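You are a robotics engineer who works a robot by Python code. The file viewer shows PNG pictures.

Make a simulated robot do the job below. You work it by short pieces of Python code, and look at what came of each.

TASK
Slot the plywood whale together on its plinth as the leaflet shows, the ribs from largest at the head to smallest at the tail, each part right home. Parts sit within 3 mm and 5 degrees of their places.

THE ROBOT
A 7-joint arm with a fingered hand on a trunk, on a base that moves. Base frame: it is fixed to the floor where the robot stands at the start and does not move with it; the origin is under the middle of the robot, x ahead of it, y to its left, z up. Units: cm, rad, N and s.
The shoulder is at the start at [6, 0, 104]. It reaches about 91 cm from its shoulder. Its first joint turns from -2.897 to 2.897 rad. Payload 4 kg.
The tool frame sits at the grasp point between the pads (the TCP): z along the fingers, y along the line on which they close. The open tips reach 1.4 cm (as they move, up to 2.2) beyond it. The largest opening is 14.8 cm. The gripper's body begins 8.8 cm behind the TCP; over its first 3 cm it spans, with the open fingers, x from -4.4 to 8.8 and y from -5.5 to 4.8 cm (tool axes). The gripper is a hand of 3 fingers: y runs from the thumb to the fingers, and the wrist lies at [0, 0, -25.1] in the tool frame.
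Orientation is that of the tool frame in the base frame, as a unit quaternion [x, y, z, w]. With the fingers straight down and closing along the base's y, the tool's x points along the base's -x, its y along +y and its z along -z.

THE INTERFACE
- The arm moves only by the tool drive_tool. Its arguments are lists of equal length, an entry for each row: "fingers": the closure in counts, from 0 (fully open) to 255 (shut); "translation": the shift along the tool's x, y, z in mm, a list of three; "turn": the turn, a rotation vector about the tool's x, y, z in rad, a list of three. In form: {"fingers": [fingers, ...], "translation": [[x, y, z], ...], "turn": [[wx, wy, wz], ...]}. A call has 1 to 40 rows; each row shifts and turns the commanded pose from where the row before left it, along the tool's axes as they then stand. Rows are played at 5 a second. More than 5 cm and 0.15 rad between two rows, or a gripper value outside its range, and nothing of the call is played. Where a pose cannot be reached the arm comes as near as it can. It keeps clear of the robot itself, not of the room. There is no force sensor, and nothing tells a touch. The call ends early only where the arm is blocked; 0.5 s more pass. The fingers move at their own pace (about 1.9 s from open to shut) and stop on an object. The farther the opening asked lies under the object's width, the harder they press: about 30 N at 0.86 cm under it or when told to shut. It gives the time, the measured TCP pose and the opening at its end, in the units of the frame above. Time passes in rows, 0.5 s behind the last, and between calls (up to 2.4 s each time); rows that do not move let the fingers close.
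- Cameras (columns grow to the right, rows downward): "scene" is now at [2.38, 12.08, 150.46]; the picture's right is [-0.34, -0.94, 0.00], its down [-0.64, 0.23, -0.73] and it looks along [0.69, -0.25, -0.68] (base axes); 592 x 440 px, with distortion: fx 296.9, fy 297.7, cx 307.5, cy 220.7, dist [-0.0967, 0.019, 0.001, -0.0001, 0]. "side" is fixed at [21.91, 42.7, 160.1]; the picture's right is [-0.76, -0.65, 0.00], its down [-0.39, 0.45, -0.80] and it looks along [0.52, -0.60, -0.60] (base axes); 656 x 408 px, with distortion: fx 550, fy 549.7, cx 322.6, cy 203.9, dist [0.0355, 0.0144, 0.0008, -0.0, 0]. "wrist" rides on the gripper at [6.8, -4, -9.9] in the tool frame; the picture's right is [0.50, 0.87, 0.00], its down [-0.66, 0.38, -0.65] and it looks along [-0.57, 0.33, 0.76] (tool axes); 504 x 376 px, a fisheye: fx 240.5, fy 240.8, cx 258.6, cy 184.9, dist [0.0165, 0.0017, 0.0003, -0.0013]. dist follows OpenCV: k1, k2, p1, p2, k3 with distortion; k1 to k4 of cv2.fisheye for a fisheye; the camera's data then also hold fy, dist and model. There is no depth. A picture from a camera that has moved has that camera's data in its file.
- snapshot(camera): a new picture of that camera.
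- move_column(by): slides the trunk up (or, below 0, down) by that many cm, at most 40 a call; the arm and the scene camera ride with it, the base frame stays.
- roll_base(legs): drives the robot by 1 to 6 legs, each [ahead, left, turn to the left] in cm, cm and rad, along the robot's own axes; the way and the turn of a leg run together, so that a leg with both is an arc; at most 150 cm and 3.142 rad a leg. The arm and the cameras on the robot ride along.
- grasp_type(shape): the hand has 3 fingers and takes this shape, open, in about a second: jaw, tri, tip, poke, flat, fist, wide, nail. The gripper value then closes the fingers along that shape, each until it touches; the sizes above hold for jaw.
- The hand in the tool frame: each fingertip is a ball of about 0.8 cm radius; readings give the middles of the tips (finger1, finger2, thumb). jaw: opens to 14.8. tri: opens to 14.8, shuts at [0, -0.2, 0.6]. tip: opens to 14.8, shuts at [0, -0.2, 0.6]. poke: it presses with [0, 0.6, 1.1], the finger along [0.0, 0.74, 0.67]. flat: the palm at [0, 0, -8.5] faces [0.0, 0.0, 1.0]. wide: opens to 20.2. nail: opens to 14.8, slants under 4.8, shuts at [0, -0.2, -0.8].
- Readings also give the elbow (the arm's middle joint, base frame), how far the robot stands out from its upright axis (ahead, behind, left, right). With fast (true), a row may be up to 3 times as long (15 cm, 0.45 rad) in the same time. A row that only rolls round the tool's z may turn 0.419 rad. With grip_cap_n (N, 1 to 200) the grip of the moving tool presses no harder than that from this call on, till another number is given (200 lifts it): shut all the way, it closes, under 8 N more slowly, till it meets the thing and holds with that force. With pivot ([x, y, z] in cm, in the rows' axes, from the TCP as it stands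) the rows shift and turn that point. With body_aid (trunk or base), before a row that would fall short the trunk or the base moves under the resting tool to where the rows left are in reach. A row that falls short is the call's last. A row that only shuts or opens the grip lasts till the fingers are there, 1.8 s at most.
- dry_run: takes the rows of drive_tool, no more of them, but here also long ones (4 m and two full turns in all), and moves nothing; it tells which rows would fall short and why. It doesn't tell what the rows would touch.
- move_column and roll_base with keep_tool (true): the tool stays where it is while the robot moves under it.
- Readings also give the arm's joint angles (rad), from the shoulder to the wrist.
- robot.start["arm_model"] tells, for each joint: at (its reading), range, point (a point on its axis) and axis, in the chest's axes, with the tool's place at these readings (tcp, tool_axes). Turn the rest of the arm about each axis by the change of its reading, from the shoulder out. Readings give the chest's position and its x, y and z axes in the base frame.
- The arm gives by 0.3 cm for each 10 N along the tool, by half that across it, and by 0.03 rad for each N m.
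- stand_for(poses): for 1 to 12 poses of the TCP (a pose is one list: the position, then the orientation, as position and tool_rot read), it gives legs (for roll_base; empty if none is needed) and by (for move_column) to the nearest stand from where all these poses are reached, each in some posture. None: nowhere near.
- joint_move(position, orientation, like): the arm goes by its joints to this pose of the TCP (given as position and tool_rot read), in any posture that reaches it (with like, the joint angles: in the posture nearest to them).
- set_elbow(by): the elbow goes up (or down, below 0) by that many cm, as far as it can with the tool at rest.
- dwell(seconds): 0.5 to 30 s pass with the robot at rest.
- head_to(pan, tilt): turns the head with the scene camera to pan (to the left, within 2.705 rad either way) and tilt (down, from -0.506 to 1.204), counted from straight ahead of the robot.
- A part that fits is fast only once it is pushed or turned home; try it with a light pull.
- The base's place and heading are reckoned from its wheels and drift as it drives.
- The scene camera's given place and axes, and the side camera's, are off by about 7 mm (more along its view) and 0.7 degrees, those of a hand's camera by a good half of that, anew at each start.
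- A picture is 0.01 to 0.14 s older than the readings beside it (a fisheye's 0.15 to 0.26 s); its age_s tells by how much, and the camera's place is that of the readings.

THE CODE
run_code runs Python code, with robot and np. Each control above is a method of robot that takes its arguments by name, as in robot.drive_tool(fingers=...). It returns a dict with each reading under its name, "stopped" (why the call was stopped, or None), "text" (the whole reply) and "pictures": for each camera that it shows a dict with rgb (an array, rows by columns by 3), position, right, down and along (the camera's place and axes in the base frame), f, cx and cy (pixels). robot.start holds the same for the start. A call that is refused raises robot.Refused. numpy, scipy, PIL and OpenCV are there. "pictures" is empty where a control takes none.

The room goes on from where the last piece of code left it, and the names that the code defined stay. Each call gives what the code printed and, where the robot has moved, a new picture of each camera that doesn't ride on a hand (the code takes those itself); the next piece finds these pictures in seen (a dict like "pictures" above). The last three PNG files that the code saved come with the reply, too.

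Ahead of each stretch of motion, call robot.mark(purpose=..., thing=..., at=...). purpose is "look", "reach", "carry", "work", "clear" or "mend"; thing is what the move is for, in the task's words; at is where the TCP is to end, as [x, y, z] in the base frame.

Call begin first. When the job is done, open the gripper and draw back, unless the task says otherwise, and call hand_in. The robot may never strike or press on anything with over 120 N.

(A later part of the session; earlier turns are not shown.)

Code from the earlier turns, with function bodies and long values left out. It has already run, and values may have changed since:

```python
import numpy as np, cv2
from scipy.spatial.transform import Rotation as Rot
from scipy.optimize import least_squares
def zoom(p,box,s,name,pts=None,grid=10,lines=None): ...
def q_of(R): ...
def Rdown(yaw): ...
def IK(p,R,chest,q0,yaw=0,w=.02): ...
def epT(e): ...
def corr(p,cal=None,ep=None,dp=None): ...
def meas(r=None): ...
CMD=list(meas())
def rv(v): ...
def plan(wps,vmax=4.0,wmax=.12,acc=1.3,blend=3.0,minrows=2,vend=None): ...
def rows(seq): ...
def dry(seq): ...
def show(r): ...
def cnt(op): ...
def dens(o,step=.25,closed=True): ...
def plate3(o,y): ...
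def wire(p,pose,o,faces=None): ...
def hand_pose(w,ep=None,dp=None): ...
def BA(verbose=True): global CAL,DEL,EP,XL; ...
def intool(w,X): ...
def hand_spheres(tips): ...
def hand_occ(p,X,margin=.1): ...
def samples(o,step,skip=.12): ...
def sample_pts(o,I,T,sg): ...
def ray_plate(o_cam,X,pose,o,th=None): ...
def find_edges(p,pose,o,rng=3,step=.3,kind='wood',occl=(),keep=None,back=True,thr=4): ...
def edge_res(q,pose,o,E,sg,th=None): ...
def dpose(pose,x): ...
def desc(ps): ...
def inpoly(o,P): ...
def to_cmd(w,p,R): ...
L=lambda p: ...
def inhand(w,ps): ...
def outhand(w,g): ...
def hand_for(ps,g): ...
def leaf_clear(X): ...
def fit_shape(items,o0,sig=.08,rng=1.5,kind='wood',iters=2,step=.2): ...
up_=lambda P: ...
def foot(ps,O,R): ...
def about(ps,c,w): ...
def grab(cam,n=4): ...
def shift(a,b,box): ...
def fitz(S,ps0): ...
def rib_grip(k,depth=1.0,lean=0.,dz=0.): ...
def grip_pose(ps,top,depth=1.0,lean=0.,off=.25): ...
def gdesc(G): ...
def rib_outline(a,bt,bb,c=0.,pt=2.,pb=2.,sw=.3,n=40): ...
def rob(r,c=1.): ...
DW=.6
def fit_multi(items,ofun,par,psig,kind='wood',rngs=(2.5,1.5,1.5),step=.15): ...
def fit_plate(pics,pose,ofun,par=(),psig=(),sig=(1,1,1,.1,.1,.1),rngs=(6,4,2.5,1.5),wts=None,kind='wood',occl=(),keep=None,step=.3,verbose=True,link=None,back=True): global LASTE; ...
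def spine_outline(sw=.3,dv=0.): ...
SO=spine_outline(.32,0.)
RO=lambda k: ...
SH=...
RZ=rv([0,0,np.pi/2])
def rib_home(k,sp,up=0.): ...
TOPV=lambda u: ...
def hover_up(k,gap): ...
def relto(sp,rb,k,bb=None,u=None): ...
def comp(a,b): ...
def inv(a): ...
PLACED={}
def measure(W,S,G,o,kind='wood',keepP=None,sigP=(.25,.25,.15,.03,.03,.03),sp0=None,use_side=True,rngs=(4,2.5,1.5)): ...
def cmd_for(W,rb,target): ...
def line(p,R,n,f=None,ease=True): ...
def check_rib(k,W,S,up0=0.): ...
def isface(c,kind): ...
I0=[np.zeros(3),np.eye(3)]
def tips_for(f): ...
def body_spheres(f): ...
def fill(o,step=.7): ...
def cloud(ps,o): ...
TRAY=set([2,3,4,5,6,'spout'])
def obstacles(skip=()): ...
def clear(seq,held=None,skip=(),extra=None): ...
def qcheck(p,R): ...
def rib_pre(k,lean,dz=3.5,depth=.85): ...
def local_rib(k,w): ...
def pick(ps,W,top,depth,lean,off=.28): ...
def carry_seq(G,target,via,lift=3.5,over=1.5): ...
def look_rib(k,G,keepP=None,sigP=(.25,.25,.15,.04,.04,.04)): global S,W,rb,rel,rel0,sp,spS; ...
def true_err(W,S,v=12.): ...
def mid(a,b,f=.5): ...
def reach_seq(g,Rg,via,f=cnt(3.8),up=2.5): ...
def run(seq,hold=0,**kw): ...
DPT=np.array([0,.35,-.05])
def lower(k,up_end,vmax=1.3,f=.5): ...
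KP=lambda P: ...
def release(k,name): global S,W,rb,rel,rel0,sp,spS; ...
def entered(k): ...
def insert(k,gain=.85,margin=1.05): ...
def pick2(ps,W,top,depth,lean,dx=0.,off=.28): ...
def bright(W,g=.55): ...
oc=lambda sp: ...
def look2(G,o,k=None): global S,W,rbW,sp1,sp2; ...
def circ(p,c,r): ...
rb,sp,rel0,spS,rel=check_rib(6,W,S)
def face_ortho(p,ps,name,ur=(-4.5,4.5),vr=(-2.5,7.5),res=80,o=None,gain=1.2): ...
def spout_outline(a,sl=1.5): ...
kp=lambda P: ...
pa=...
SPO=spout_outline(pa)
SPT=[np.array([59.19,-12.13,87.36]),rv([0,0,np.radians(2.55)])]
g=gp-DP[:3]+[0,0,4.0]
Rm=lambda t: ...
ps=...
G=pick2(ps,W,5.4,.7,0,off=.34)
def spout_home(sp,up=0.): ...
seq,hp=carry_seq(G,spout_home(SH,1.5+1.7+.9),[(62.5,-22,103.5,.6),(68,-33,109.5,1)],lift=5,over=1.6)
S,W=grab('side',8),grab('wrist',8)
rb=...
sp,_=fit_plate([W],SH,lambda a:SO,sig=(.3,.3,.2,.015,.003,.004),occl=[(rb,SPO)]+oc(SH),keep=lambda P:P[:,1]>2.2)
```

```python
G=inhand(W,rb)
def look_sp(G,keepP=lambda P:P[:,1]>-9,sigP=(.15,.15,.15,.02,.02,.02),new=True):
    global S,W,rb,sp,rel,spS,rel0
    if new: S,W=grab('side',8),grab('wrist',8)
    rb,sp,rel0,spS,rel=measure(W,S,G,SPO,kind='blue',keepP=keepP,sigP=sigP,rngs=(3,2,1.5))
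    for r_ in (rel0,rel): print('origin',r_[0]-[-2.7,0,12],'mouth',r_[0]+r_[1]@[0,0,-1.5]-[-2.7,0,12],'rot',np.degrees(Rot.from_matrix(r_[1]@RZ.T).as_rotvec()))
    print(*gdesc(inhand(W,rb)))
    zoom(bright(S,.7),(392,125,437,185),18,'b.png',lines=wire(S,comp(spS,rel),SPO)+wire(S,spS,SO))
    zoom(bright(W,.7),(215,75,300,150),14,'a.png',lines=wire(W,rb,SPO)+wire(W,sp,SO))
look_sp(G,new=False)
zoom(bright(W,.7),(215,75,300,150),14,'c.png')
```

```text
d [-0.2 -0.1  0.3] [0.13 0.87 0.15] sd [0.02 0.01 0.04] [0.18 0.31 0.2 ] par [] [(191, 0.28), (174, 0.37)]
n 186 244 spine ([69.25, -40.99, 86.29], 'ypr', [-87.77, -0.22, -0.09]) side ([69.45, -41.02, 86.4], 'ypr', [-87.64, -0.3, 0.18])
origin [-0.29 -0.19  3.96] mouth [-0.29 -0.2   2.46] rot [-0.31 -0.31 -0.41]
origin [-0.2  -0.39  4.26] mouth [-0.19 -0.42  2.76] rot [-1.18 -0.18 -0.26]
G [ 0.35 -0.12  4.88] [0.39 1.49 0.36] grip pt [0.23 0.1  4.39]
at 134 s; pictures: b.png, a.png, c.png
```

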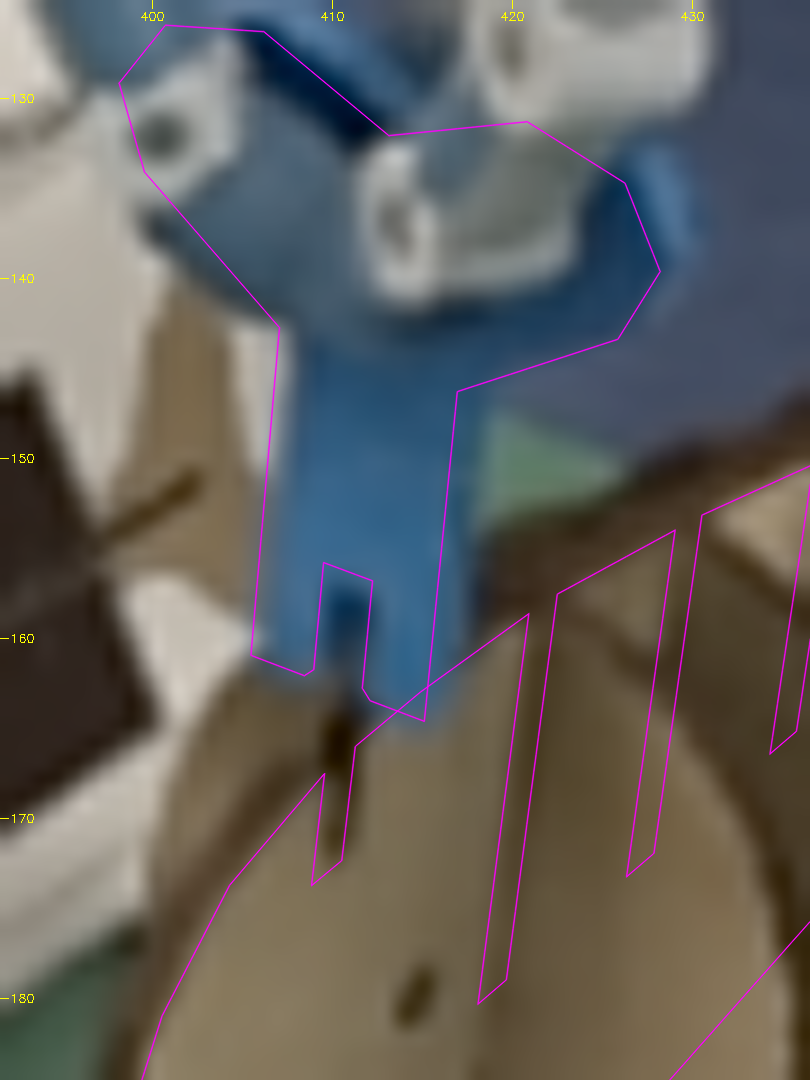

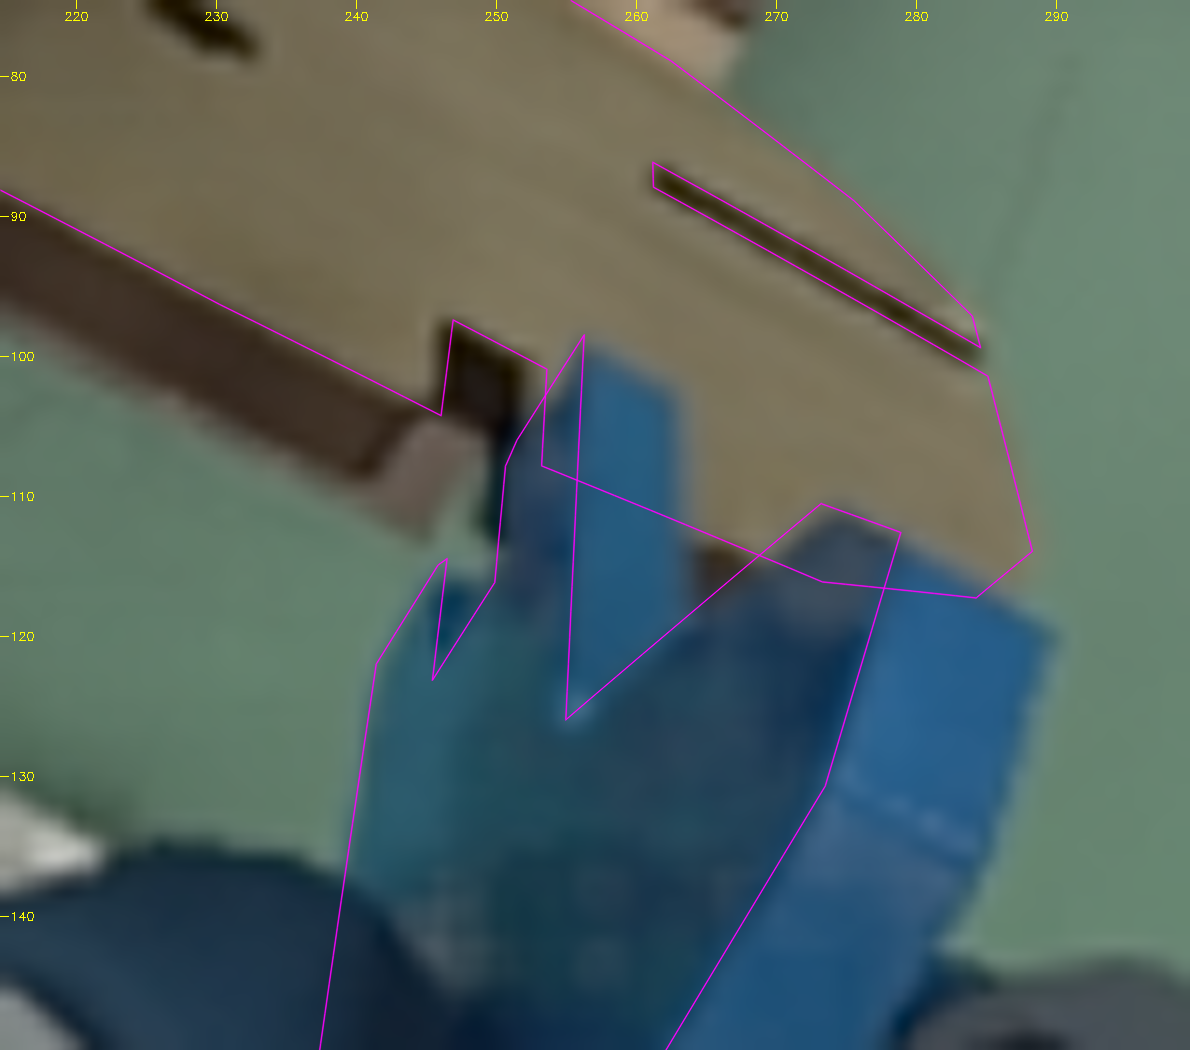

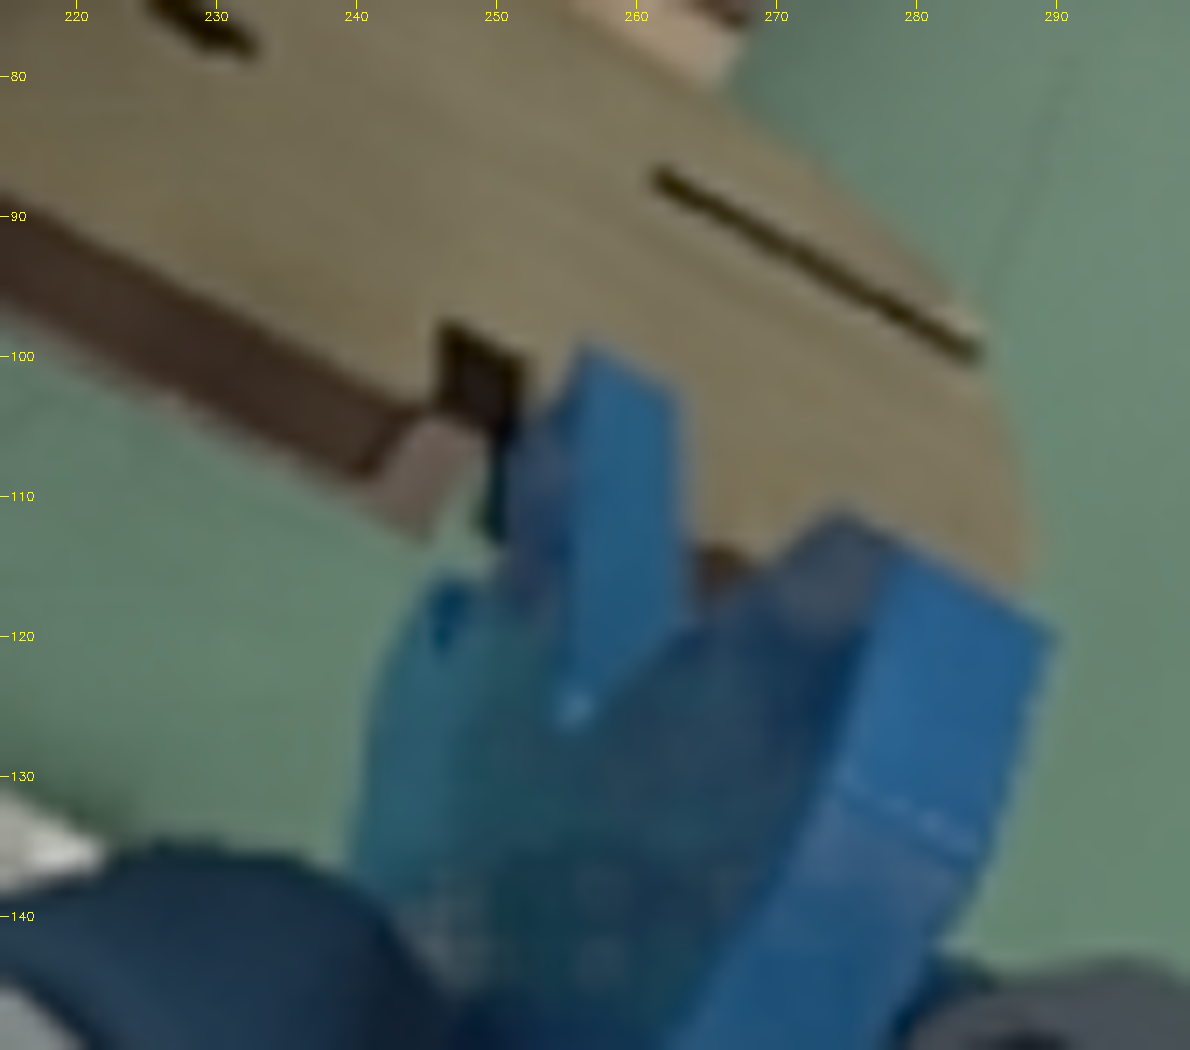

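```python
def fit_whale(p,sp0,sig=(.3,.3,.3,.015,.004,.004),occl=(),rngs=(3,2,1.5),verbose=True,parts=None):
    parts=parts or [(I0,SO,'wood',lambda P:P[:,1]>2.2)]+[(r_,o_,'wood',lambda P:np.abs(P[:,0])>.6) for k_,(r_,o_) in PLACED.items() if isinstance(k_,int)]
    allp=[(I0,SO)]+list(PLACED.values())
    x=np.zeros(6); q=corr(p)
    for rg in rngs:
        ps=dpose(sp0,x); Es=[]
        for r_,o_,kd,kp_ in parts:
            oc_=list(occl)+[(comp(ps,a),b) for a,b in allp if b is not o_]
            Es.append(find_edges(p,comp(ps,r_),o_,rg,.25,kd,oc_,kp_))
        def f(x):
            ps=dpose(sp0,x)
            return np.concatenate([DW*rob(edge_res(q,comp(ps,r_),o_,E,sg)/.5,max(1,rg/2)) for (r_,o_,kd,kp_),(E,sg) in zip(parts,Es) if len(E)]+[x/np.array(sig)])
        s=least_squares(f,x,x_scale=np.r_[1,1,1,.1,.1,.1]); x=s.x
    ps=dpose(sp0,x)
    if verbose:
        sd=np.sqrt(np.diag(np.linalg.inv(s.jac.T@s.jac)))
        print(desc(ps),'sd',sd[:3],np.degrees(sd[3:]),[(len(E),round(float(np.median(np.abs(edge_res(q,comp(ps,r_),o_,E,sg)))),2)) for (r_,o_,kd,kp_),(E,sg) in zip(parts,Es) if len(E)])
    return ps
def wires(p,sp): return wire(p,sp,SO)+sum([wire(p,comp(sp,r_),o_) for r_,o_ in PLACED.values()],[])
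SO_old=SO.copy(); SO=SO.copy(); SO[4:8,0]+=.1
rbW=outhand(W,G)
spW=fit_whale(W,SH,occl=[(rbW,SPO)]); spS=fit_whale(S,SH,sig=(.1,.03,.03,.02,.003,.003),occl=[(rbW,SPO)],rngs=(2,1.5))
for s_ in (spW,spS,sp): print(s_[0]+s_[1]@[-2.6,0,12.7])
print(comp(inv(spW),rbW)[0]-[-2.6,0,12])
zoom(bright(W,.7),(90,0,310,135),6,'a.png',lines=wires(W,spW))
zoom(bright(S,.7),(385,115,485,225),10,'b.png',lines=wires(S,spS))
```

```text
([69.25, -41.01, 86.23], 'ypr', [-87.81, -0.35, -0.21]) sd [0.02 0.02 0.03] [0.11 0.08 0.04] [(290, 0.17), (110, 0.19), (99, 0.19), (72, 0.15), (58, 0.12), (34, 0.13), (8, 0.08)]
([69.44, -41.03, 86.38], 'ypr', [-87.57, -0.19, 0.11]) sd [0.04 0.02 0.03] [0.17 0.1  0.07] [(379, 0.17), (82, 0.28), (51, 0.14), (39, 0.18), (35, 0.24), (32, 0.17), (18, 0.3)]
[ 69.19 -38.34  98.91]
[ 69.31 -38.39  99.07]
[ 69.17 -38.34  98.98]
[-0.4  -0.18  4.03]
at 134 s; pictures: a.png, b.png
```

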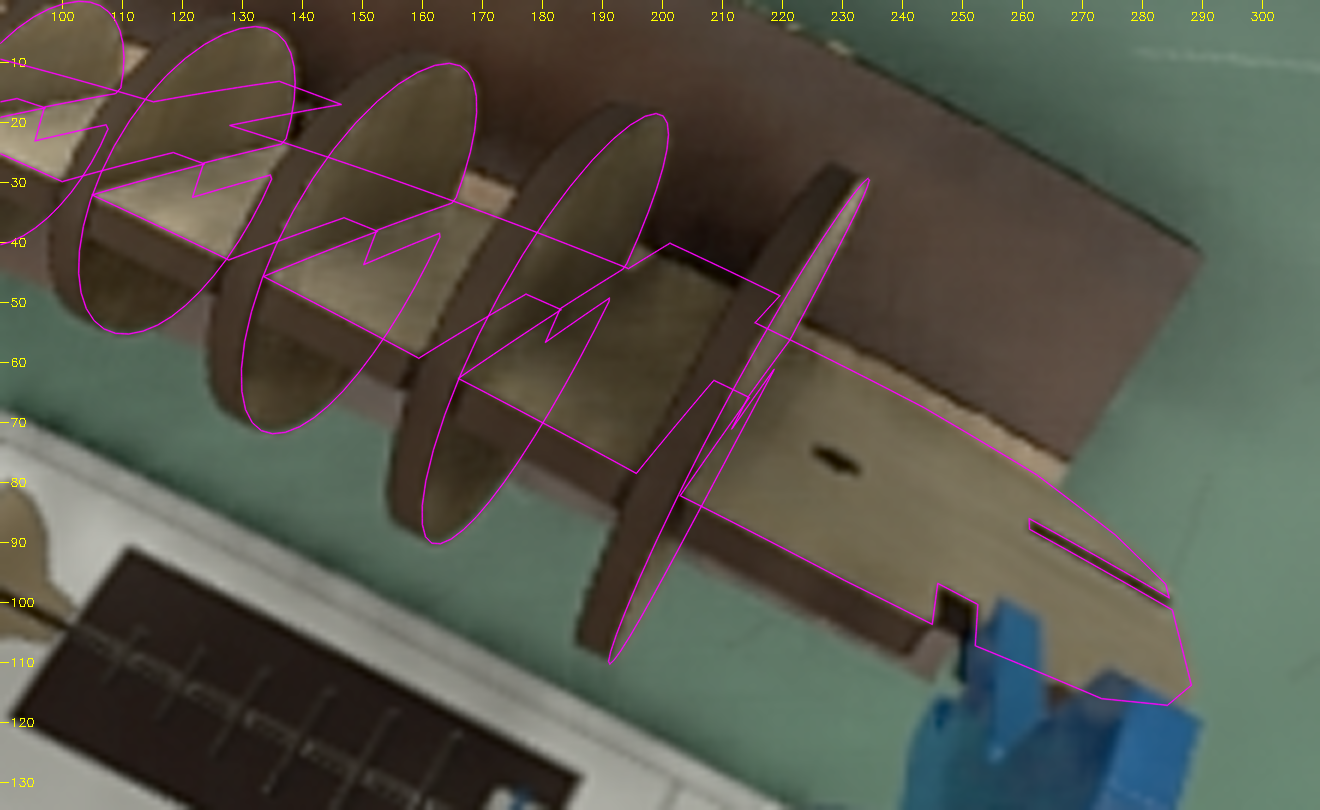

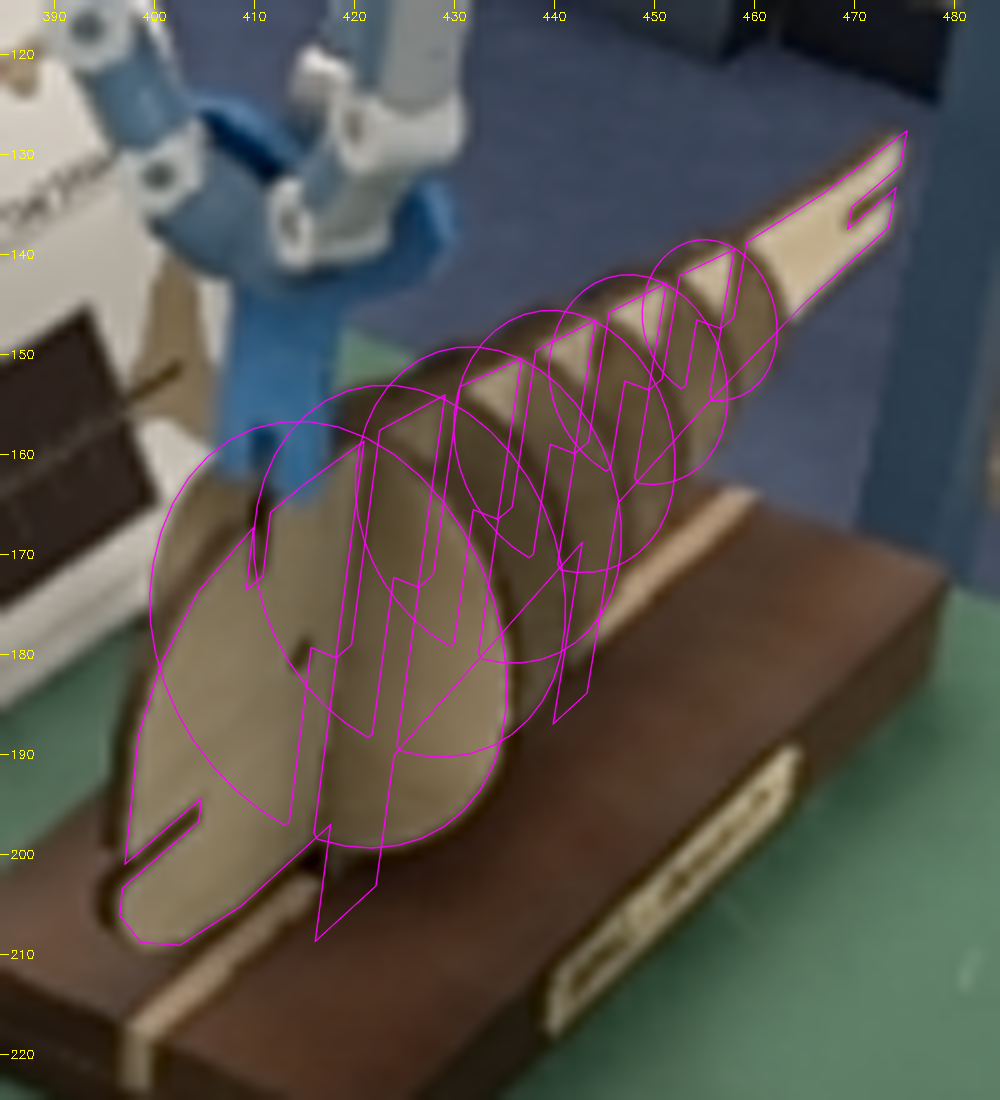

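```python
W_o=W
LAST=robot.dwell(seconds=.5); show(LAST)
def look_sp(G,keepP=lambda P:P[:,1]>-9,sigP=(.15,.15,.15,.02,.02,.02),new=True):
    global S,W,rb,sp,rel,spS,rel0
    if new: S,W=grab('side',8),grab('wrist',8)
    rb,_=fit_plate([W],outhand(W,G),lambda a:SPO,sig=sigP,step=.12,rngs=(3,2,1.5),kind='blue',keep=keepP,verbose=False)
    sp=fit_whale(W,SH,occl=[(rb,SPO)]); spS=fit_whale(S,SH,sig=(.1,.03,.03,.02,.003,.003),occl=[(rb,SPO)],rngs=(2,1.5))
    rel0=comp(inv(sp),rb); fr={id(W):sp,id(S):spS}
    rel,_=fit_plate([W,S],rel0,lambda a:SPO,sig=(.3,.3,.3,.02,.02,.02),step=.12,rngs=(2.5,1.5,1.5),kind='blue',keep=keepP,link=lambda p,ps:comp(fr[id(p)],ps),occl=[(sp,SO)],wts=[1,.7])
    for r_ in (rel0,rel): print('origin',r_[0]-[-2.6,0,12],'mouth',r_[0]+r_[1]@[0,0,-1.5]-[-2.6,0,12],'rot',np.degrees(Rot.from_matrix(r_[1]@RZ.T).as_rotvec()))
    print(*gdesc(inhand(W,rb))); print(*gdesc(inhand(W,comp(sp,rel))))
    zoom(bright(S,.7),(392,125,437,185),18,'b.png',lines=wire(S,comp(spS,rel),SPO)+wire(S,spS,SO))
    zoom(bright(W,.7),(215,75,300,150),14,'a.png',lines=wire(W,rb,SPO)+wire(W,sp,SO))
look_sp(G); print(shift(W_o,W,(150,20,240,90)))
```

```text
t 134.0 pos [ 69.09 -37.97 107.53] err [-0.11 -0.09  0.04] rot err [ 0.14 -0.06  0.02] open 0.47 stopped None
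 tips [[0.36, 0.52, 0.33], [-0.3, 0.45, 0.5], [0.05, -1.08, 0.47]] q [-0.298, 0.614, -0.86, 1.51, 0.483, 1.232, -2.238] chest [15.19, -24.61, 113.83]
([69.18, -40.87, 86.38], 'ypr', [-87.8, -0.29, -0.29]) sd [0.02 0.02 0.03] [0.11 0.08 0.04] [(302, 0.15), (112, 0.23), (93, 0.26), (71, 0.15), (58, 0.16), (33, 0.18), (8, 0.06)]
([69.44, -41.03, 86.38], 'ypr', [-87.57, -0.18, 0.1]) sd [0.04 0.02 0.03] [0.17 0.1  0.07] [(379, 0.16), (82, 0.29), (51, 0.13), (39, 0.17), (35, 0.24), (32, 0.18), (18, 0.3)]
d [-0.17 -0.08  0.32] [ 0.43  0.5  -0.07] sd [0.02 0.01 0.04] [0.17 0.29 0.19] par [] [(190, 0.27), (190, 0.3)]
origin [-0.25 -0.2   3.91] mouth [-0.25 -0.21  2.41] rot [-0.15 -0.3  -0.34]
origin [-0.17 -0.37  4.23] mouth [-0.18 -0.39  2.73] rot [-0.64  0.13 -0.41]
G [ 0.15 -0.03  5.18] [0.53 0.68 0.44] grip pt [ 0.1  -0.02  4.68]
G [ 0.31 -0.11  4.85] [0.11 1.18 0.52] grip pt [0.22 0.1  4.36]
(array([1.18, 0.62]), 0.981)
at 134 s; pictures: scene, side, b.png, a.png
```

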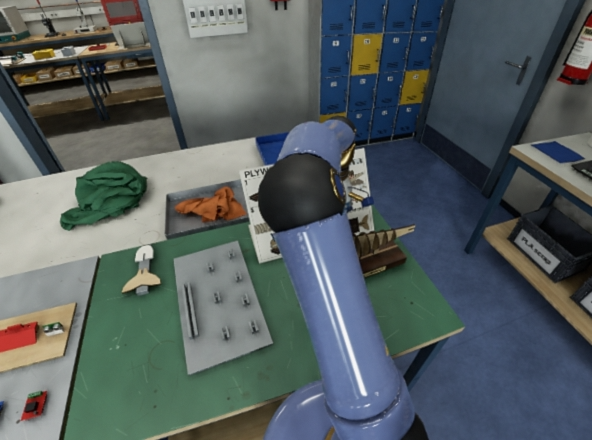

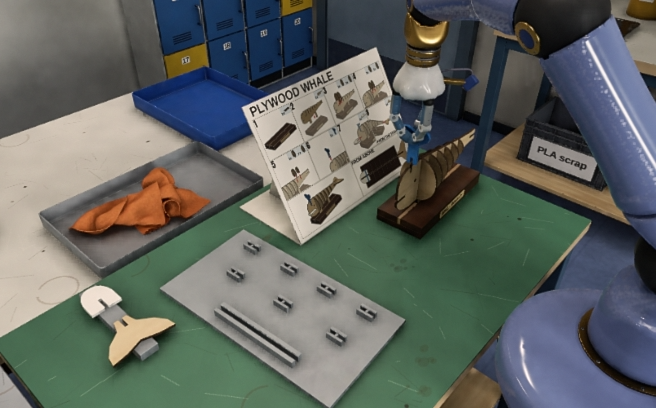

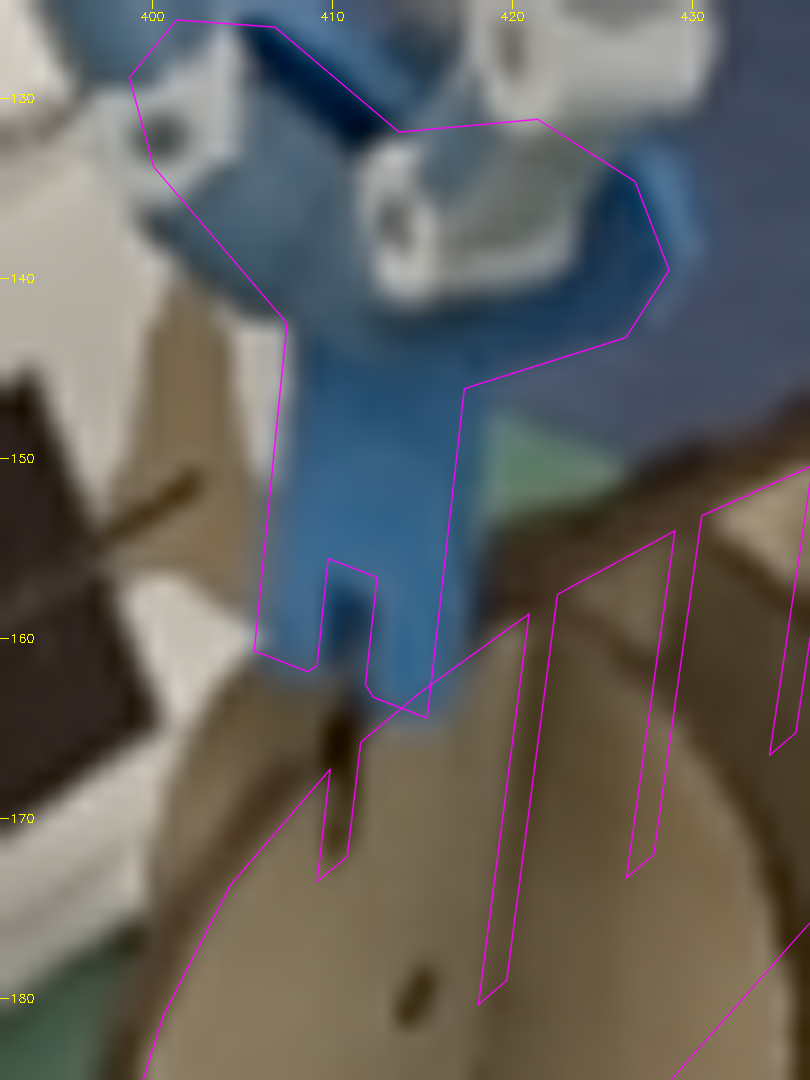

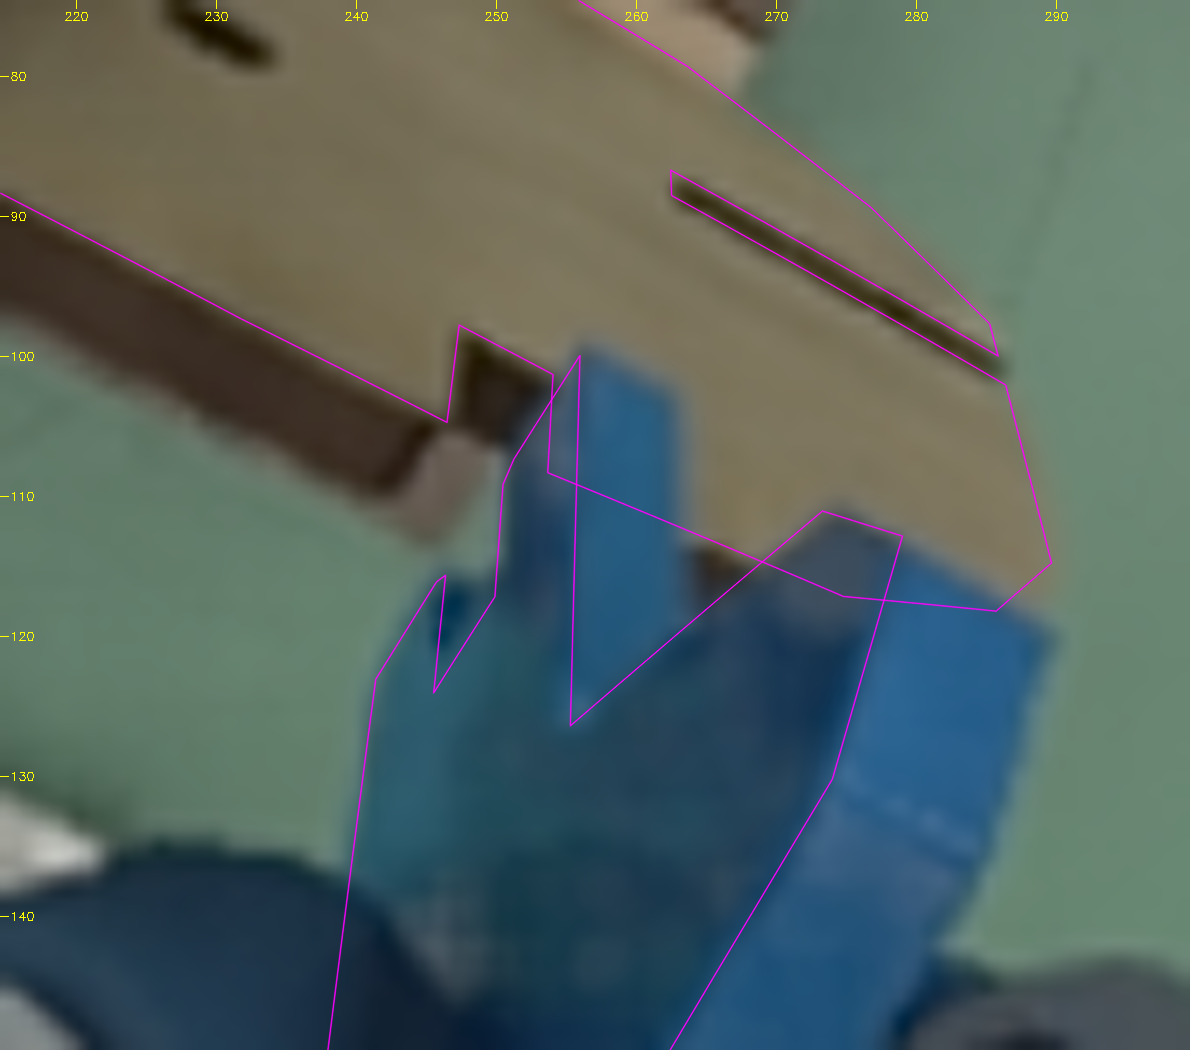

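```python
def so2(a):
    s_,dz,sl,w=a; b=pa.copy(); b=b*s_; b[[1,3,5,7,9,10]]+=dz; b[0]=w; return spout_outline(b,sl)
fr={id(W):sp,id(S):spS}
r1=[rel[0]-[0,0,.2],rel[1]]
r1,a2=fit_plate([W,S],r1,so2,par=[1,.2,1.5,1.08],psig=[.02,.2,.15,.06],sig=(.3,.3,.3,.02,.02,.02),step=.1,rngs=(2,1.5,1.5),kind='blue',link=lambda p,ps:comp(fr[id(p)],ps),occl=[(sp,SO)],wts=[1,.8])
o2=so2(a2); print('origin',r1[0]-[-2.6,0,12],'mouth',r1[0]+r1[1]@[0,0,-a2[2]]-[-2.6,0,12],'rot',np.degrees(Rot.from_matrix(r1[1]@RZ.T).as_rotvec())); print(*gdesc(inhand(W,comp(sp,r1))))
zoom(bright(S,.7),(392,125,437,185),18,'b.png',lines=wire(S,comp(spS,r1),o2)+wire(S,spS,SO))
zoom(bright(W,.7),(205,85,305,220),9,'a.png',lines=wire(W,comp(sp,r1),o2,faces=(1,-1)))
```

```text
d [-0.02 -0.    0.04] [ 0.16 -0.76 -0.11] sd [0.02 0.01 0.08] [0.16 0.34 0.18] par [0.98 0.34 1.4  1.08] [(232, 0.21), (225, 0.18)]
origin [-0.17 -0.39  4.07] mouth [-0.18 -0.39  2.67] rot [ 0.11  0.29 -0.52]
G [ 0.34 -0.11  5.01] [-0.05  0.42  0.63] grip pt [0.3  0.12 4.51]
at 134 s; pictures: b.png, a.png
```

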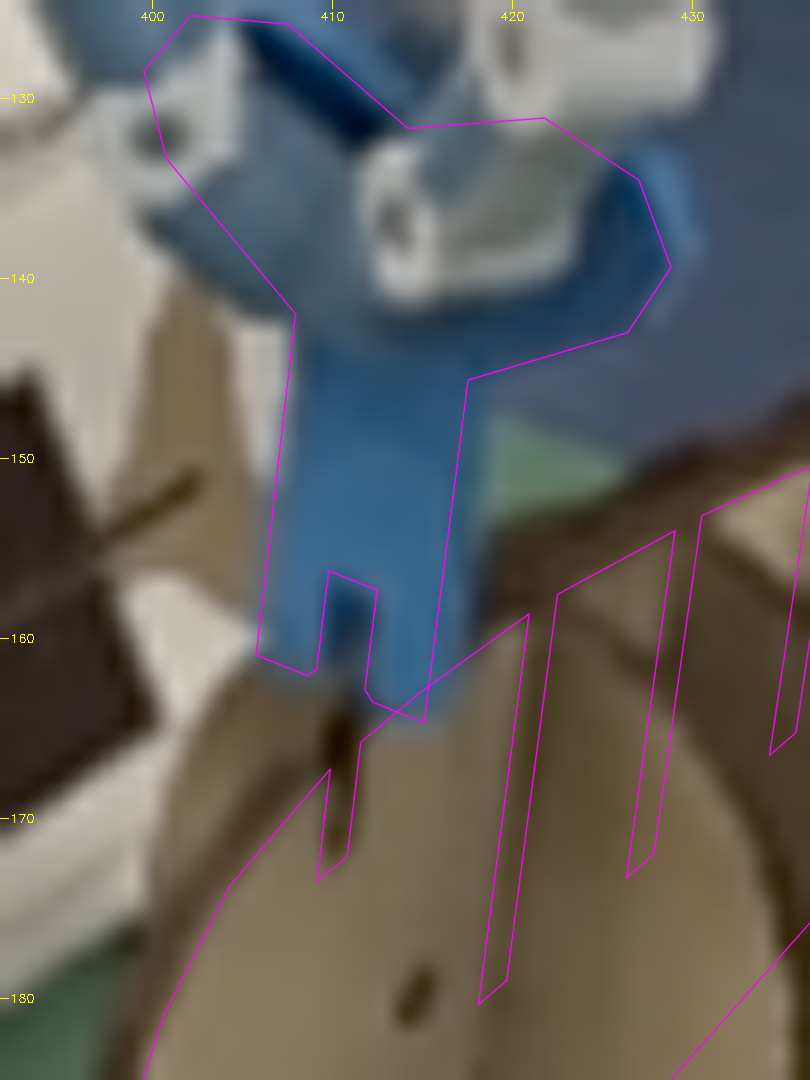

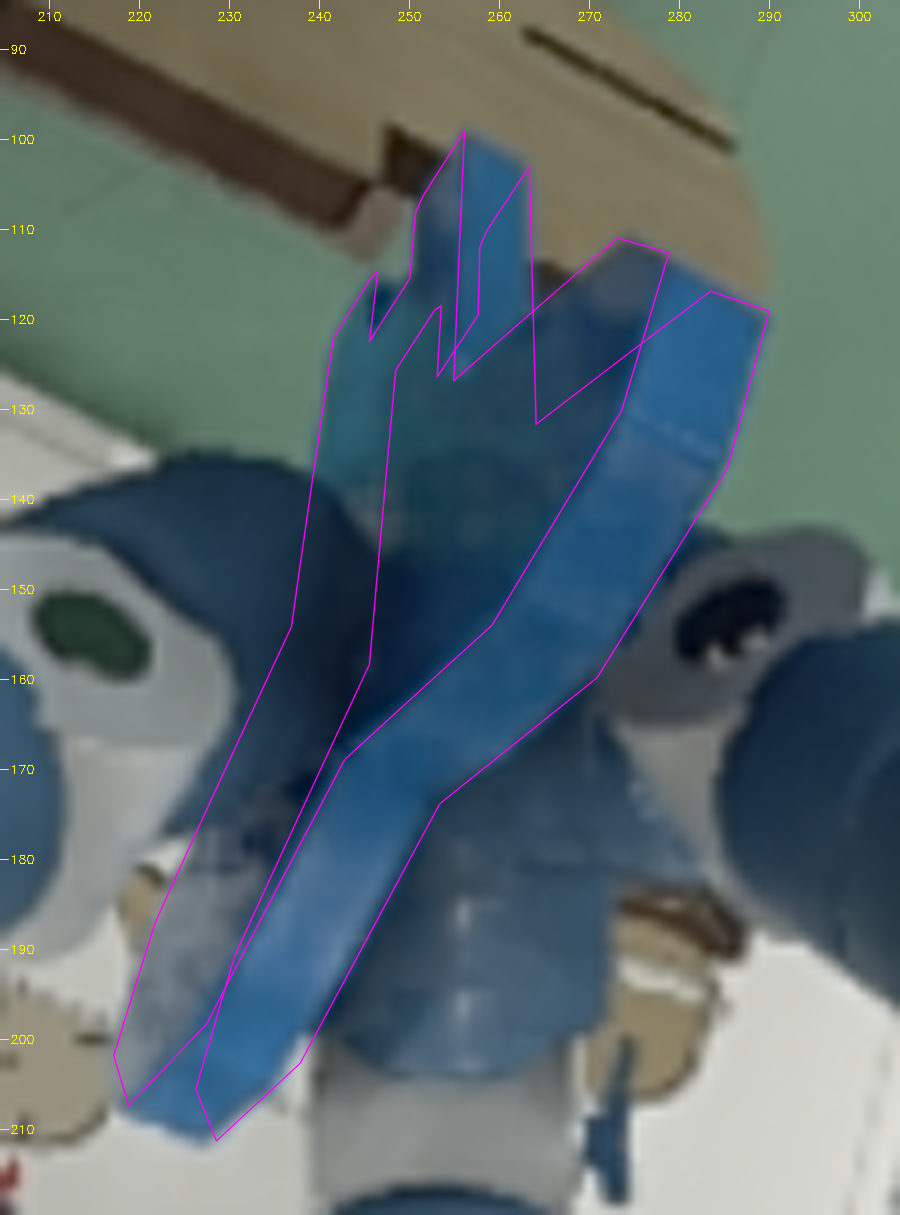

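```python
SPO=o2; G=inhand(W,comp(sp,r1))
def spout_home(sp,up=0.): return [sp[0]+sp[1]@[-2.6,0,12+up],sp[1]@RZ]
r_=comp(sp,r1); a=cmd_for(W,r_,spout_home(sp,3.6)); b=cmd_for(W,r_,spout_home(sp,2.05))
for c_ in (a,b): c_[0][:]+=[-.11,.02,0]
print(a[0]-CMD[0])
run(plan([(a[0],a[1],255,.3),(b[0],b[1],255)],vmax=1.0,acc=.45),hold=2)
look_sp(G,keepP=lambda P:P[:,1]>-9,sigP=(.05,.05,.05,.01,.01,.01))
```

```text
[ 0.29 -0.11 -0.47]
t 135.5 pos [ 69.47 -38.2  105.41] err [-0.01 -0.2  -0.06] rot err [ 0.08 -0.06 -0.16] open 0.47 stopped None
 tips [[0.36, 0.52, 0.33], [-0.3, 0.45, 0.5], [0.05, -1.08, 0.47]] q [-0.284, 0.642, -0.838, 1.529, 0.494, 1.187, -2.251] chest [15.19, -24.62, 113.83]
([69.3, -40.74, 86.44], 'ypr', [-87.82, -0.19, 0.04]) sd [0.02 0.02 0.02] [0.1  0.08 0.04] [(270, 0.16), (106, 0.18), (101, 0.21), (77, 0.17), (55, 0.17), (27, 0.14), (11, 0.06)]
([69.44, -41.04, 86.38], 'ypr', [-87.58, -0.2, 0.31]) sd [0.04 0.03 0.03] [0.18 0.1  0.07] [(353, 0.17), (85, 0.25), (49, 0.12), (40, 0.28), (34, 0.13), (31, 0.18), (19, 0.26)]
d [-0.01 -0.01  0.04] [ 0.09 -0.07 -0.07] sd [0.02 0.01 0.04] [0.18 0.31 0.2 ] par [] [(157, 0.28), (158, 0.25)]
origin [ 0.08 -0.04  2.  ] mouth [ 0.08 -0.04  0.5 ] rot [ 0.   -0.23 -0.22]
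origin [ 0.09 -0.05  2.05] mouth [ 0.09 -0.05  0.55] rot [ 0.07 -0.14 -0.29]
G [ 0.3  -0.11  5.03] [-0.01  0.09  0.78] grip pt [0.29 0.11 4.53]
G [ 0.31 -0.12  4.99] [-0.09  0.02  0.85] grip pt [0.31 0.13 4.49]
at 136 s; pictures: scene, side, b.png, a.png
```

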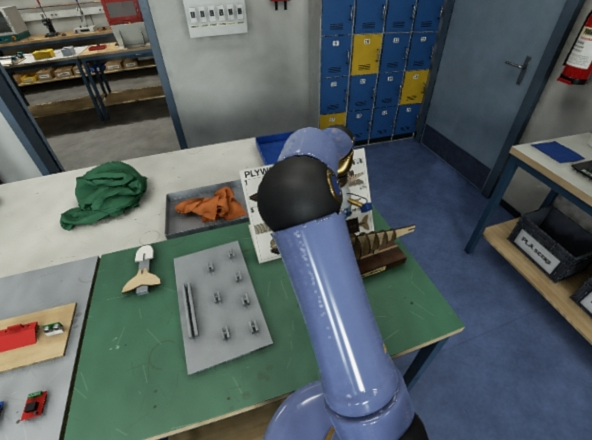

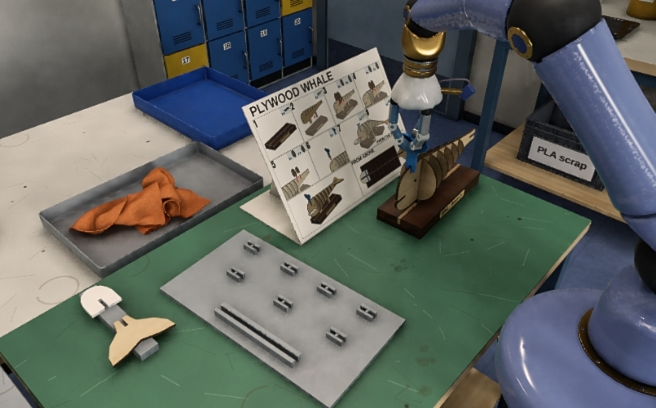

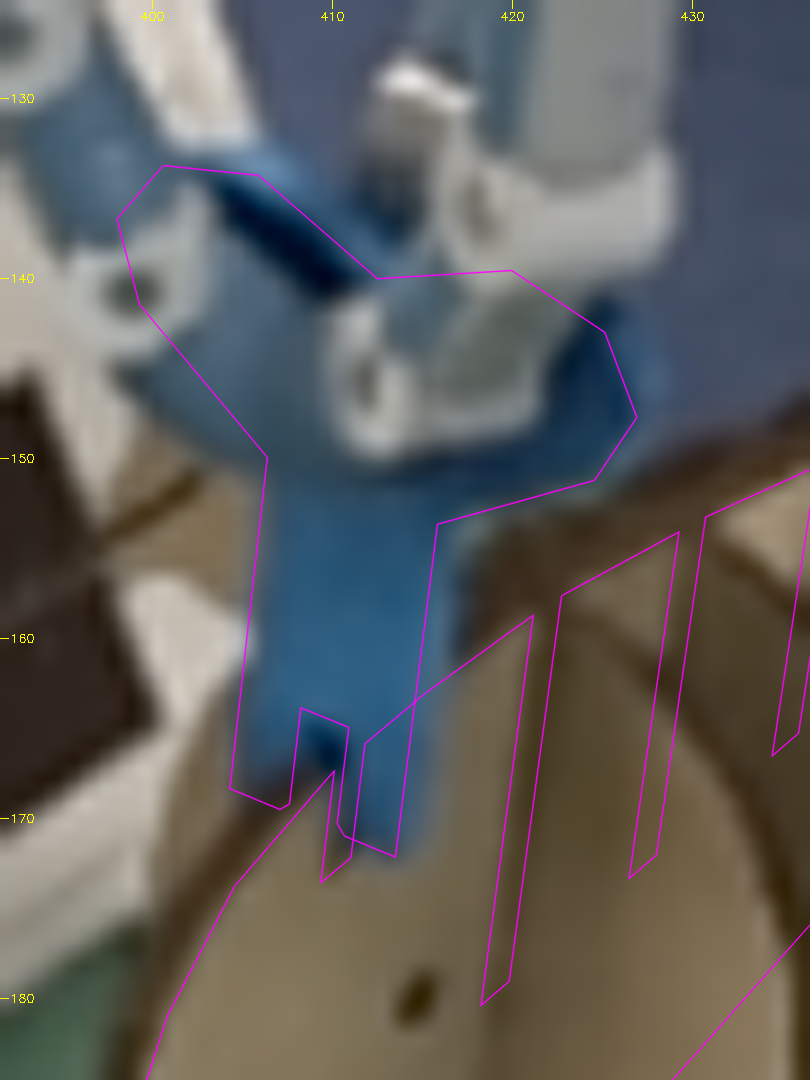

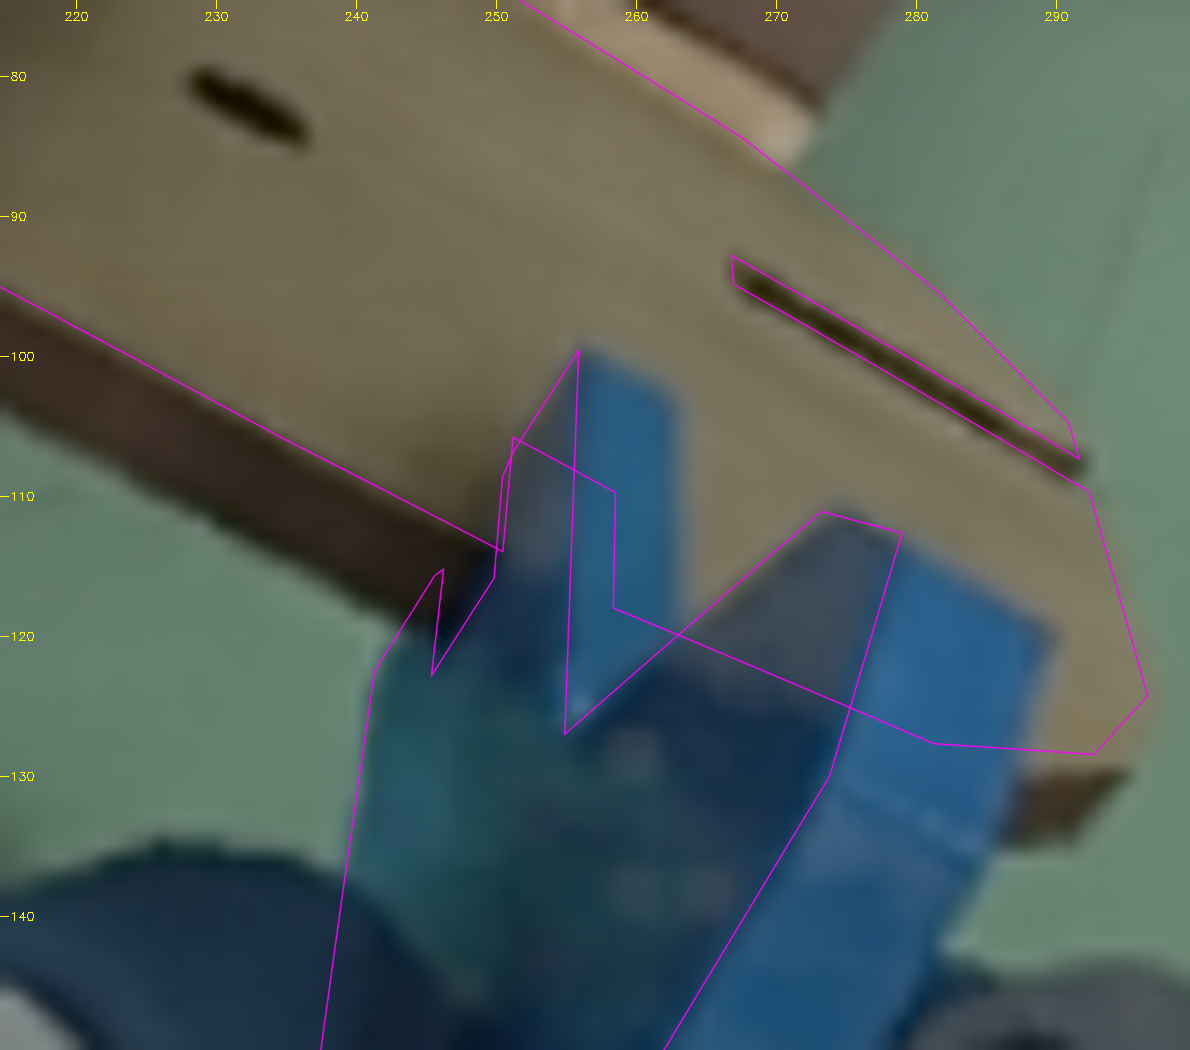

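```python
p0,R0=CMD; d=np.array([.03,.08,0]); S_p=S
run(plan([(p0+d-[0,0,.2],R0,255,.1),(p0+d-[0,0,1.75],R0,255)],vmax=.7,acc=.3),hold=2)
look_sp(G,keepP=lambda P:(P[:,1]>1.6)|(P[:,0]<-.5),sigP=(.05,.05,.05,.01,.01,.01)); print(shift(S_p,S,(396,178,436,205)),shift(S_p,S,(440,125,478,160)))
```

```text
t 137.1 pos [ 69.32 -37.95 103.64] err [-0.19 -0.03 -0.08] rot err [-0.04 -0.06 -0.05] open 0.47 stopped None
 tips [[0.36, 0.52, 0.33], [-0.3, 0.45, 0.5], [0.05, -1.08, 0.47]] q [-0.279, 0.66, -0.819, 1.555, 0.506, 1.145, -2.26] chest [15.2, -24.62, 113.83]
([69.21, -40.75, 86.37], 'ypr', [-87.69, -0.25, 0.15]) sd [0.02 0.02 0.02] [0.1  0.07 0.04] [(258, 0.19), (116, 0.25), (85, 0.21), (73, 0.16), (51, 0.14), (24, 0.13), (5, 0.17)]
([69.44, -41.02, 86.38], 'ypr', [-87.52, -0.19, 0.31]) sd [0.04 0.03 0.03] [0.19 0.11 0.07] [(318, 0.17), (85, 0.26), (43, 0.18), (39, 0.26), (35, 0.29), (32, 0.15), (19, 0.33)]
d [0.03 0.01 0.02] [ 0.16 -0.42 -0.09] sd [0.03 0.02 0.04] [0.22 0.37 0.2 ] par [] [(125, 0.25), (115, 0.49)]
origin [ 0.   -0.02  0.31] mouth [ 0.02 -0.03 -1.19] rot [-0.02 -0.39 -0.21]
origin [-0.    0.    0.33] mouth [ 0.    0.01 -1.17] rot [ 0.41 -0.23 -0.3 ]
G [ 0.3  -0.13  5.01] [0.15 0.   0.72] grip pt [0.3  0.12 4.51]
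G [ 0.27 -0.12  4.99] [-0.   -0.42  0.81] grip pt [0.3  0.12 4.49]
(array([-0.08,  0.2 ]), 0.988) (array([-0.13, -0.02]), 0.995)
at 137 s; pictures: scene, side, b.png, a.png
```

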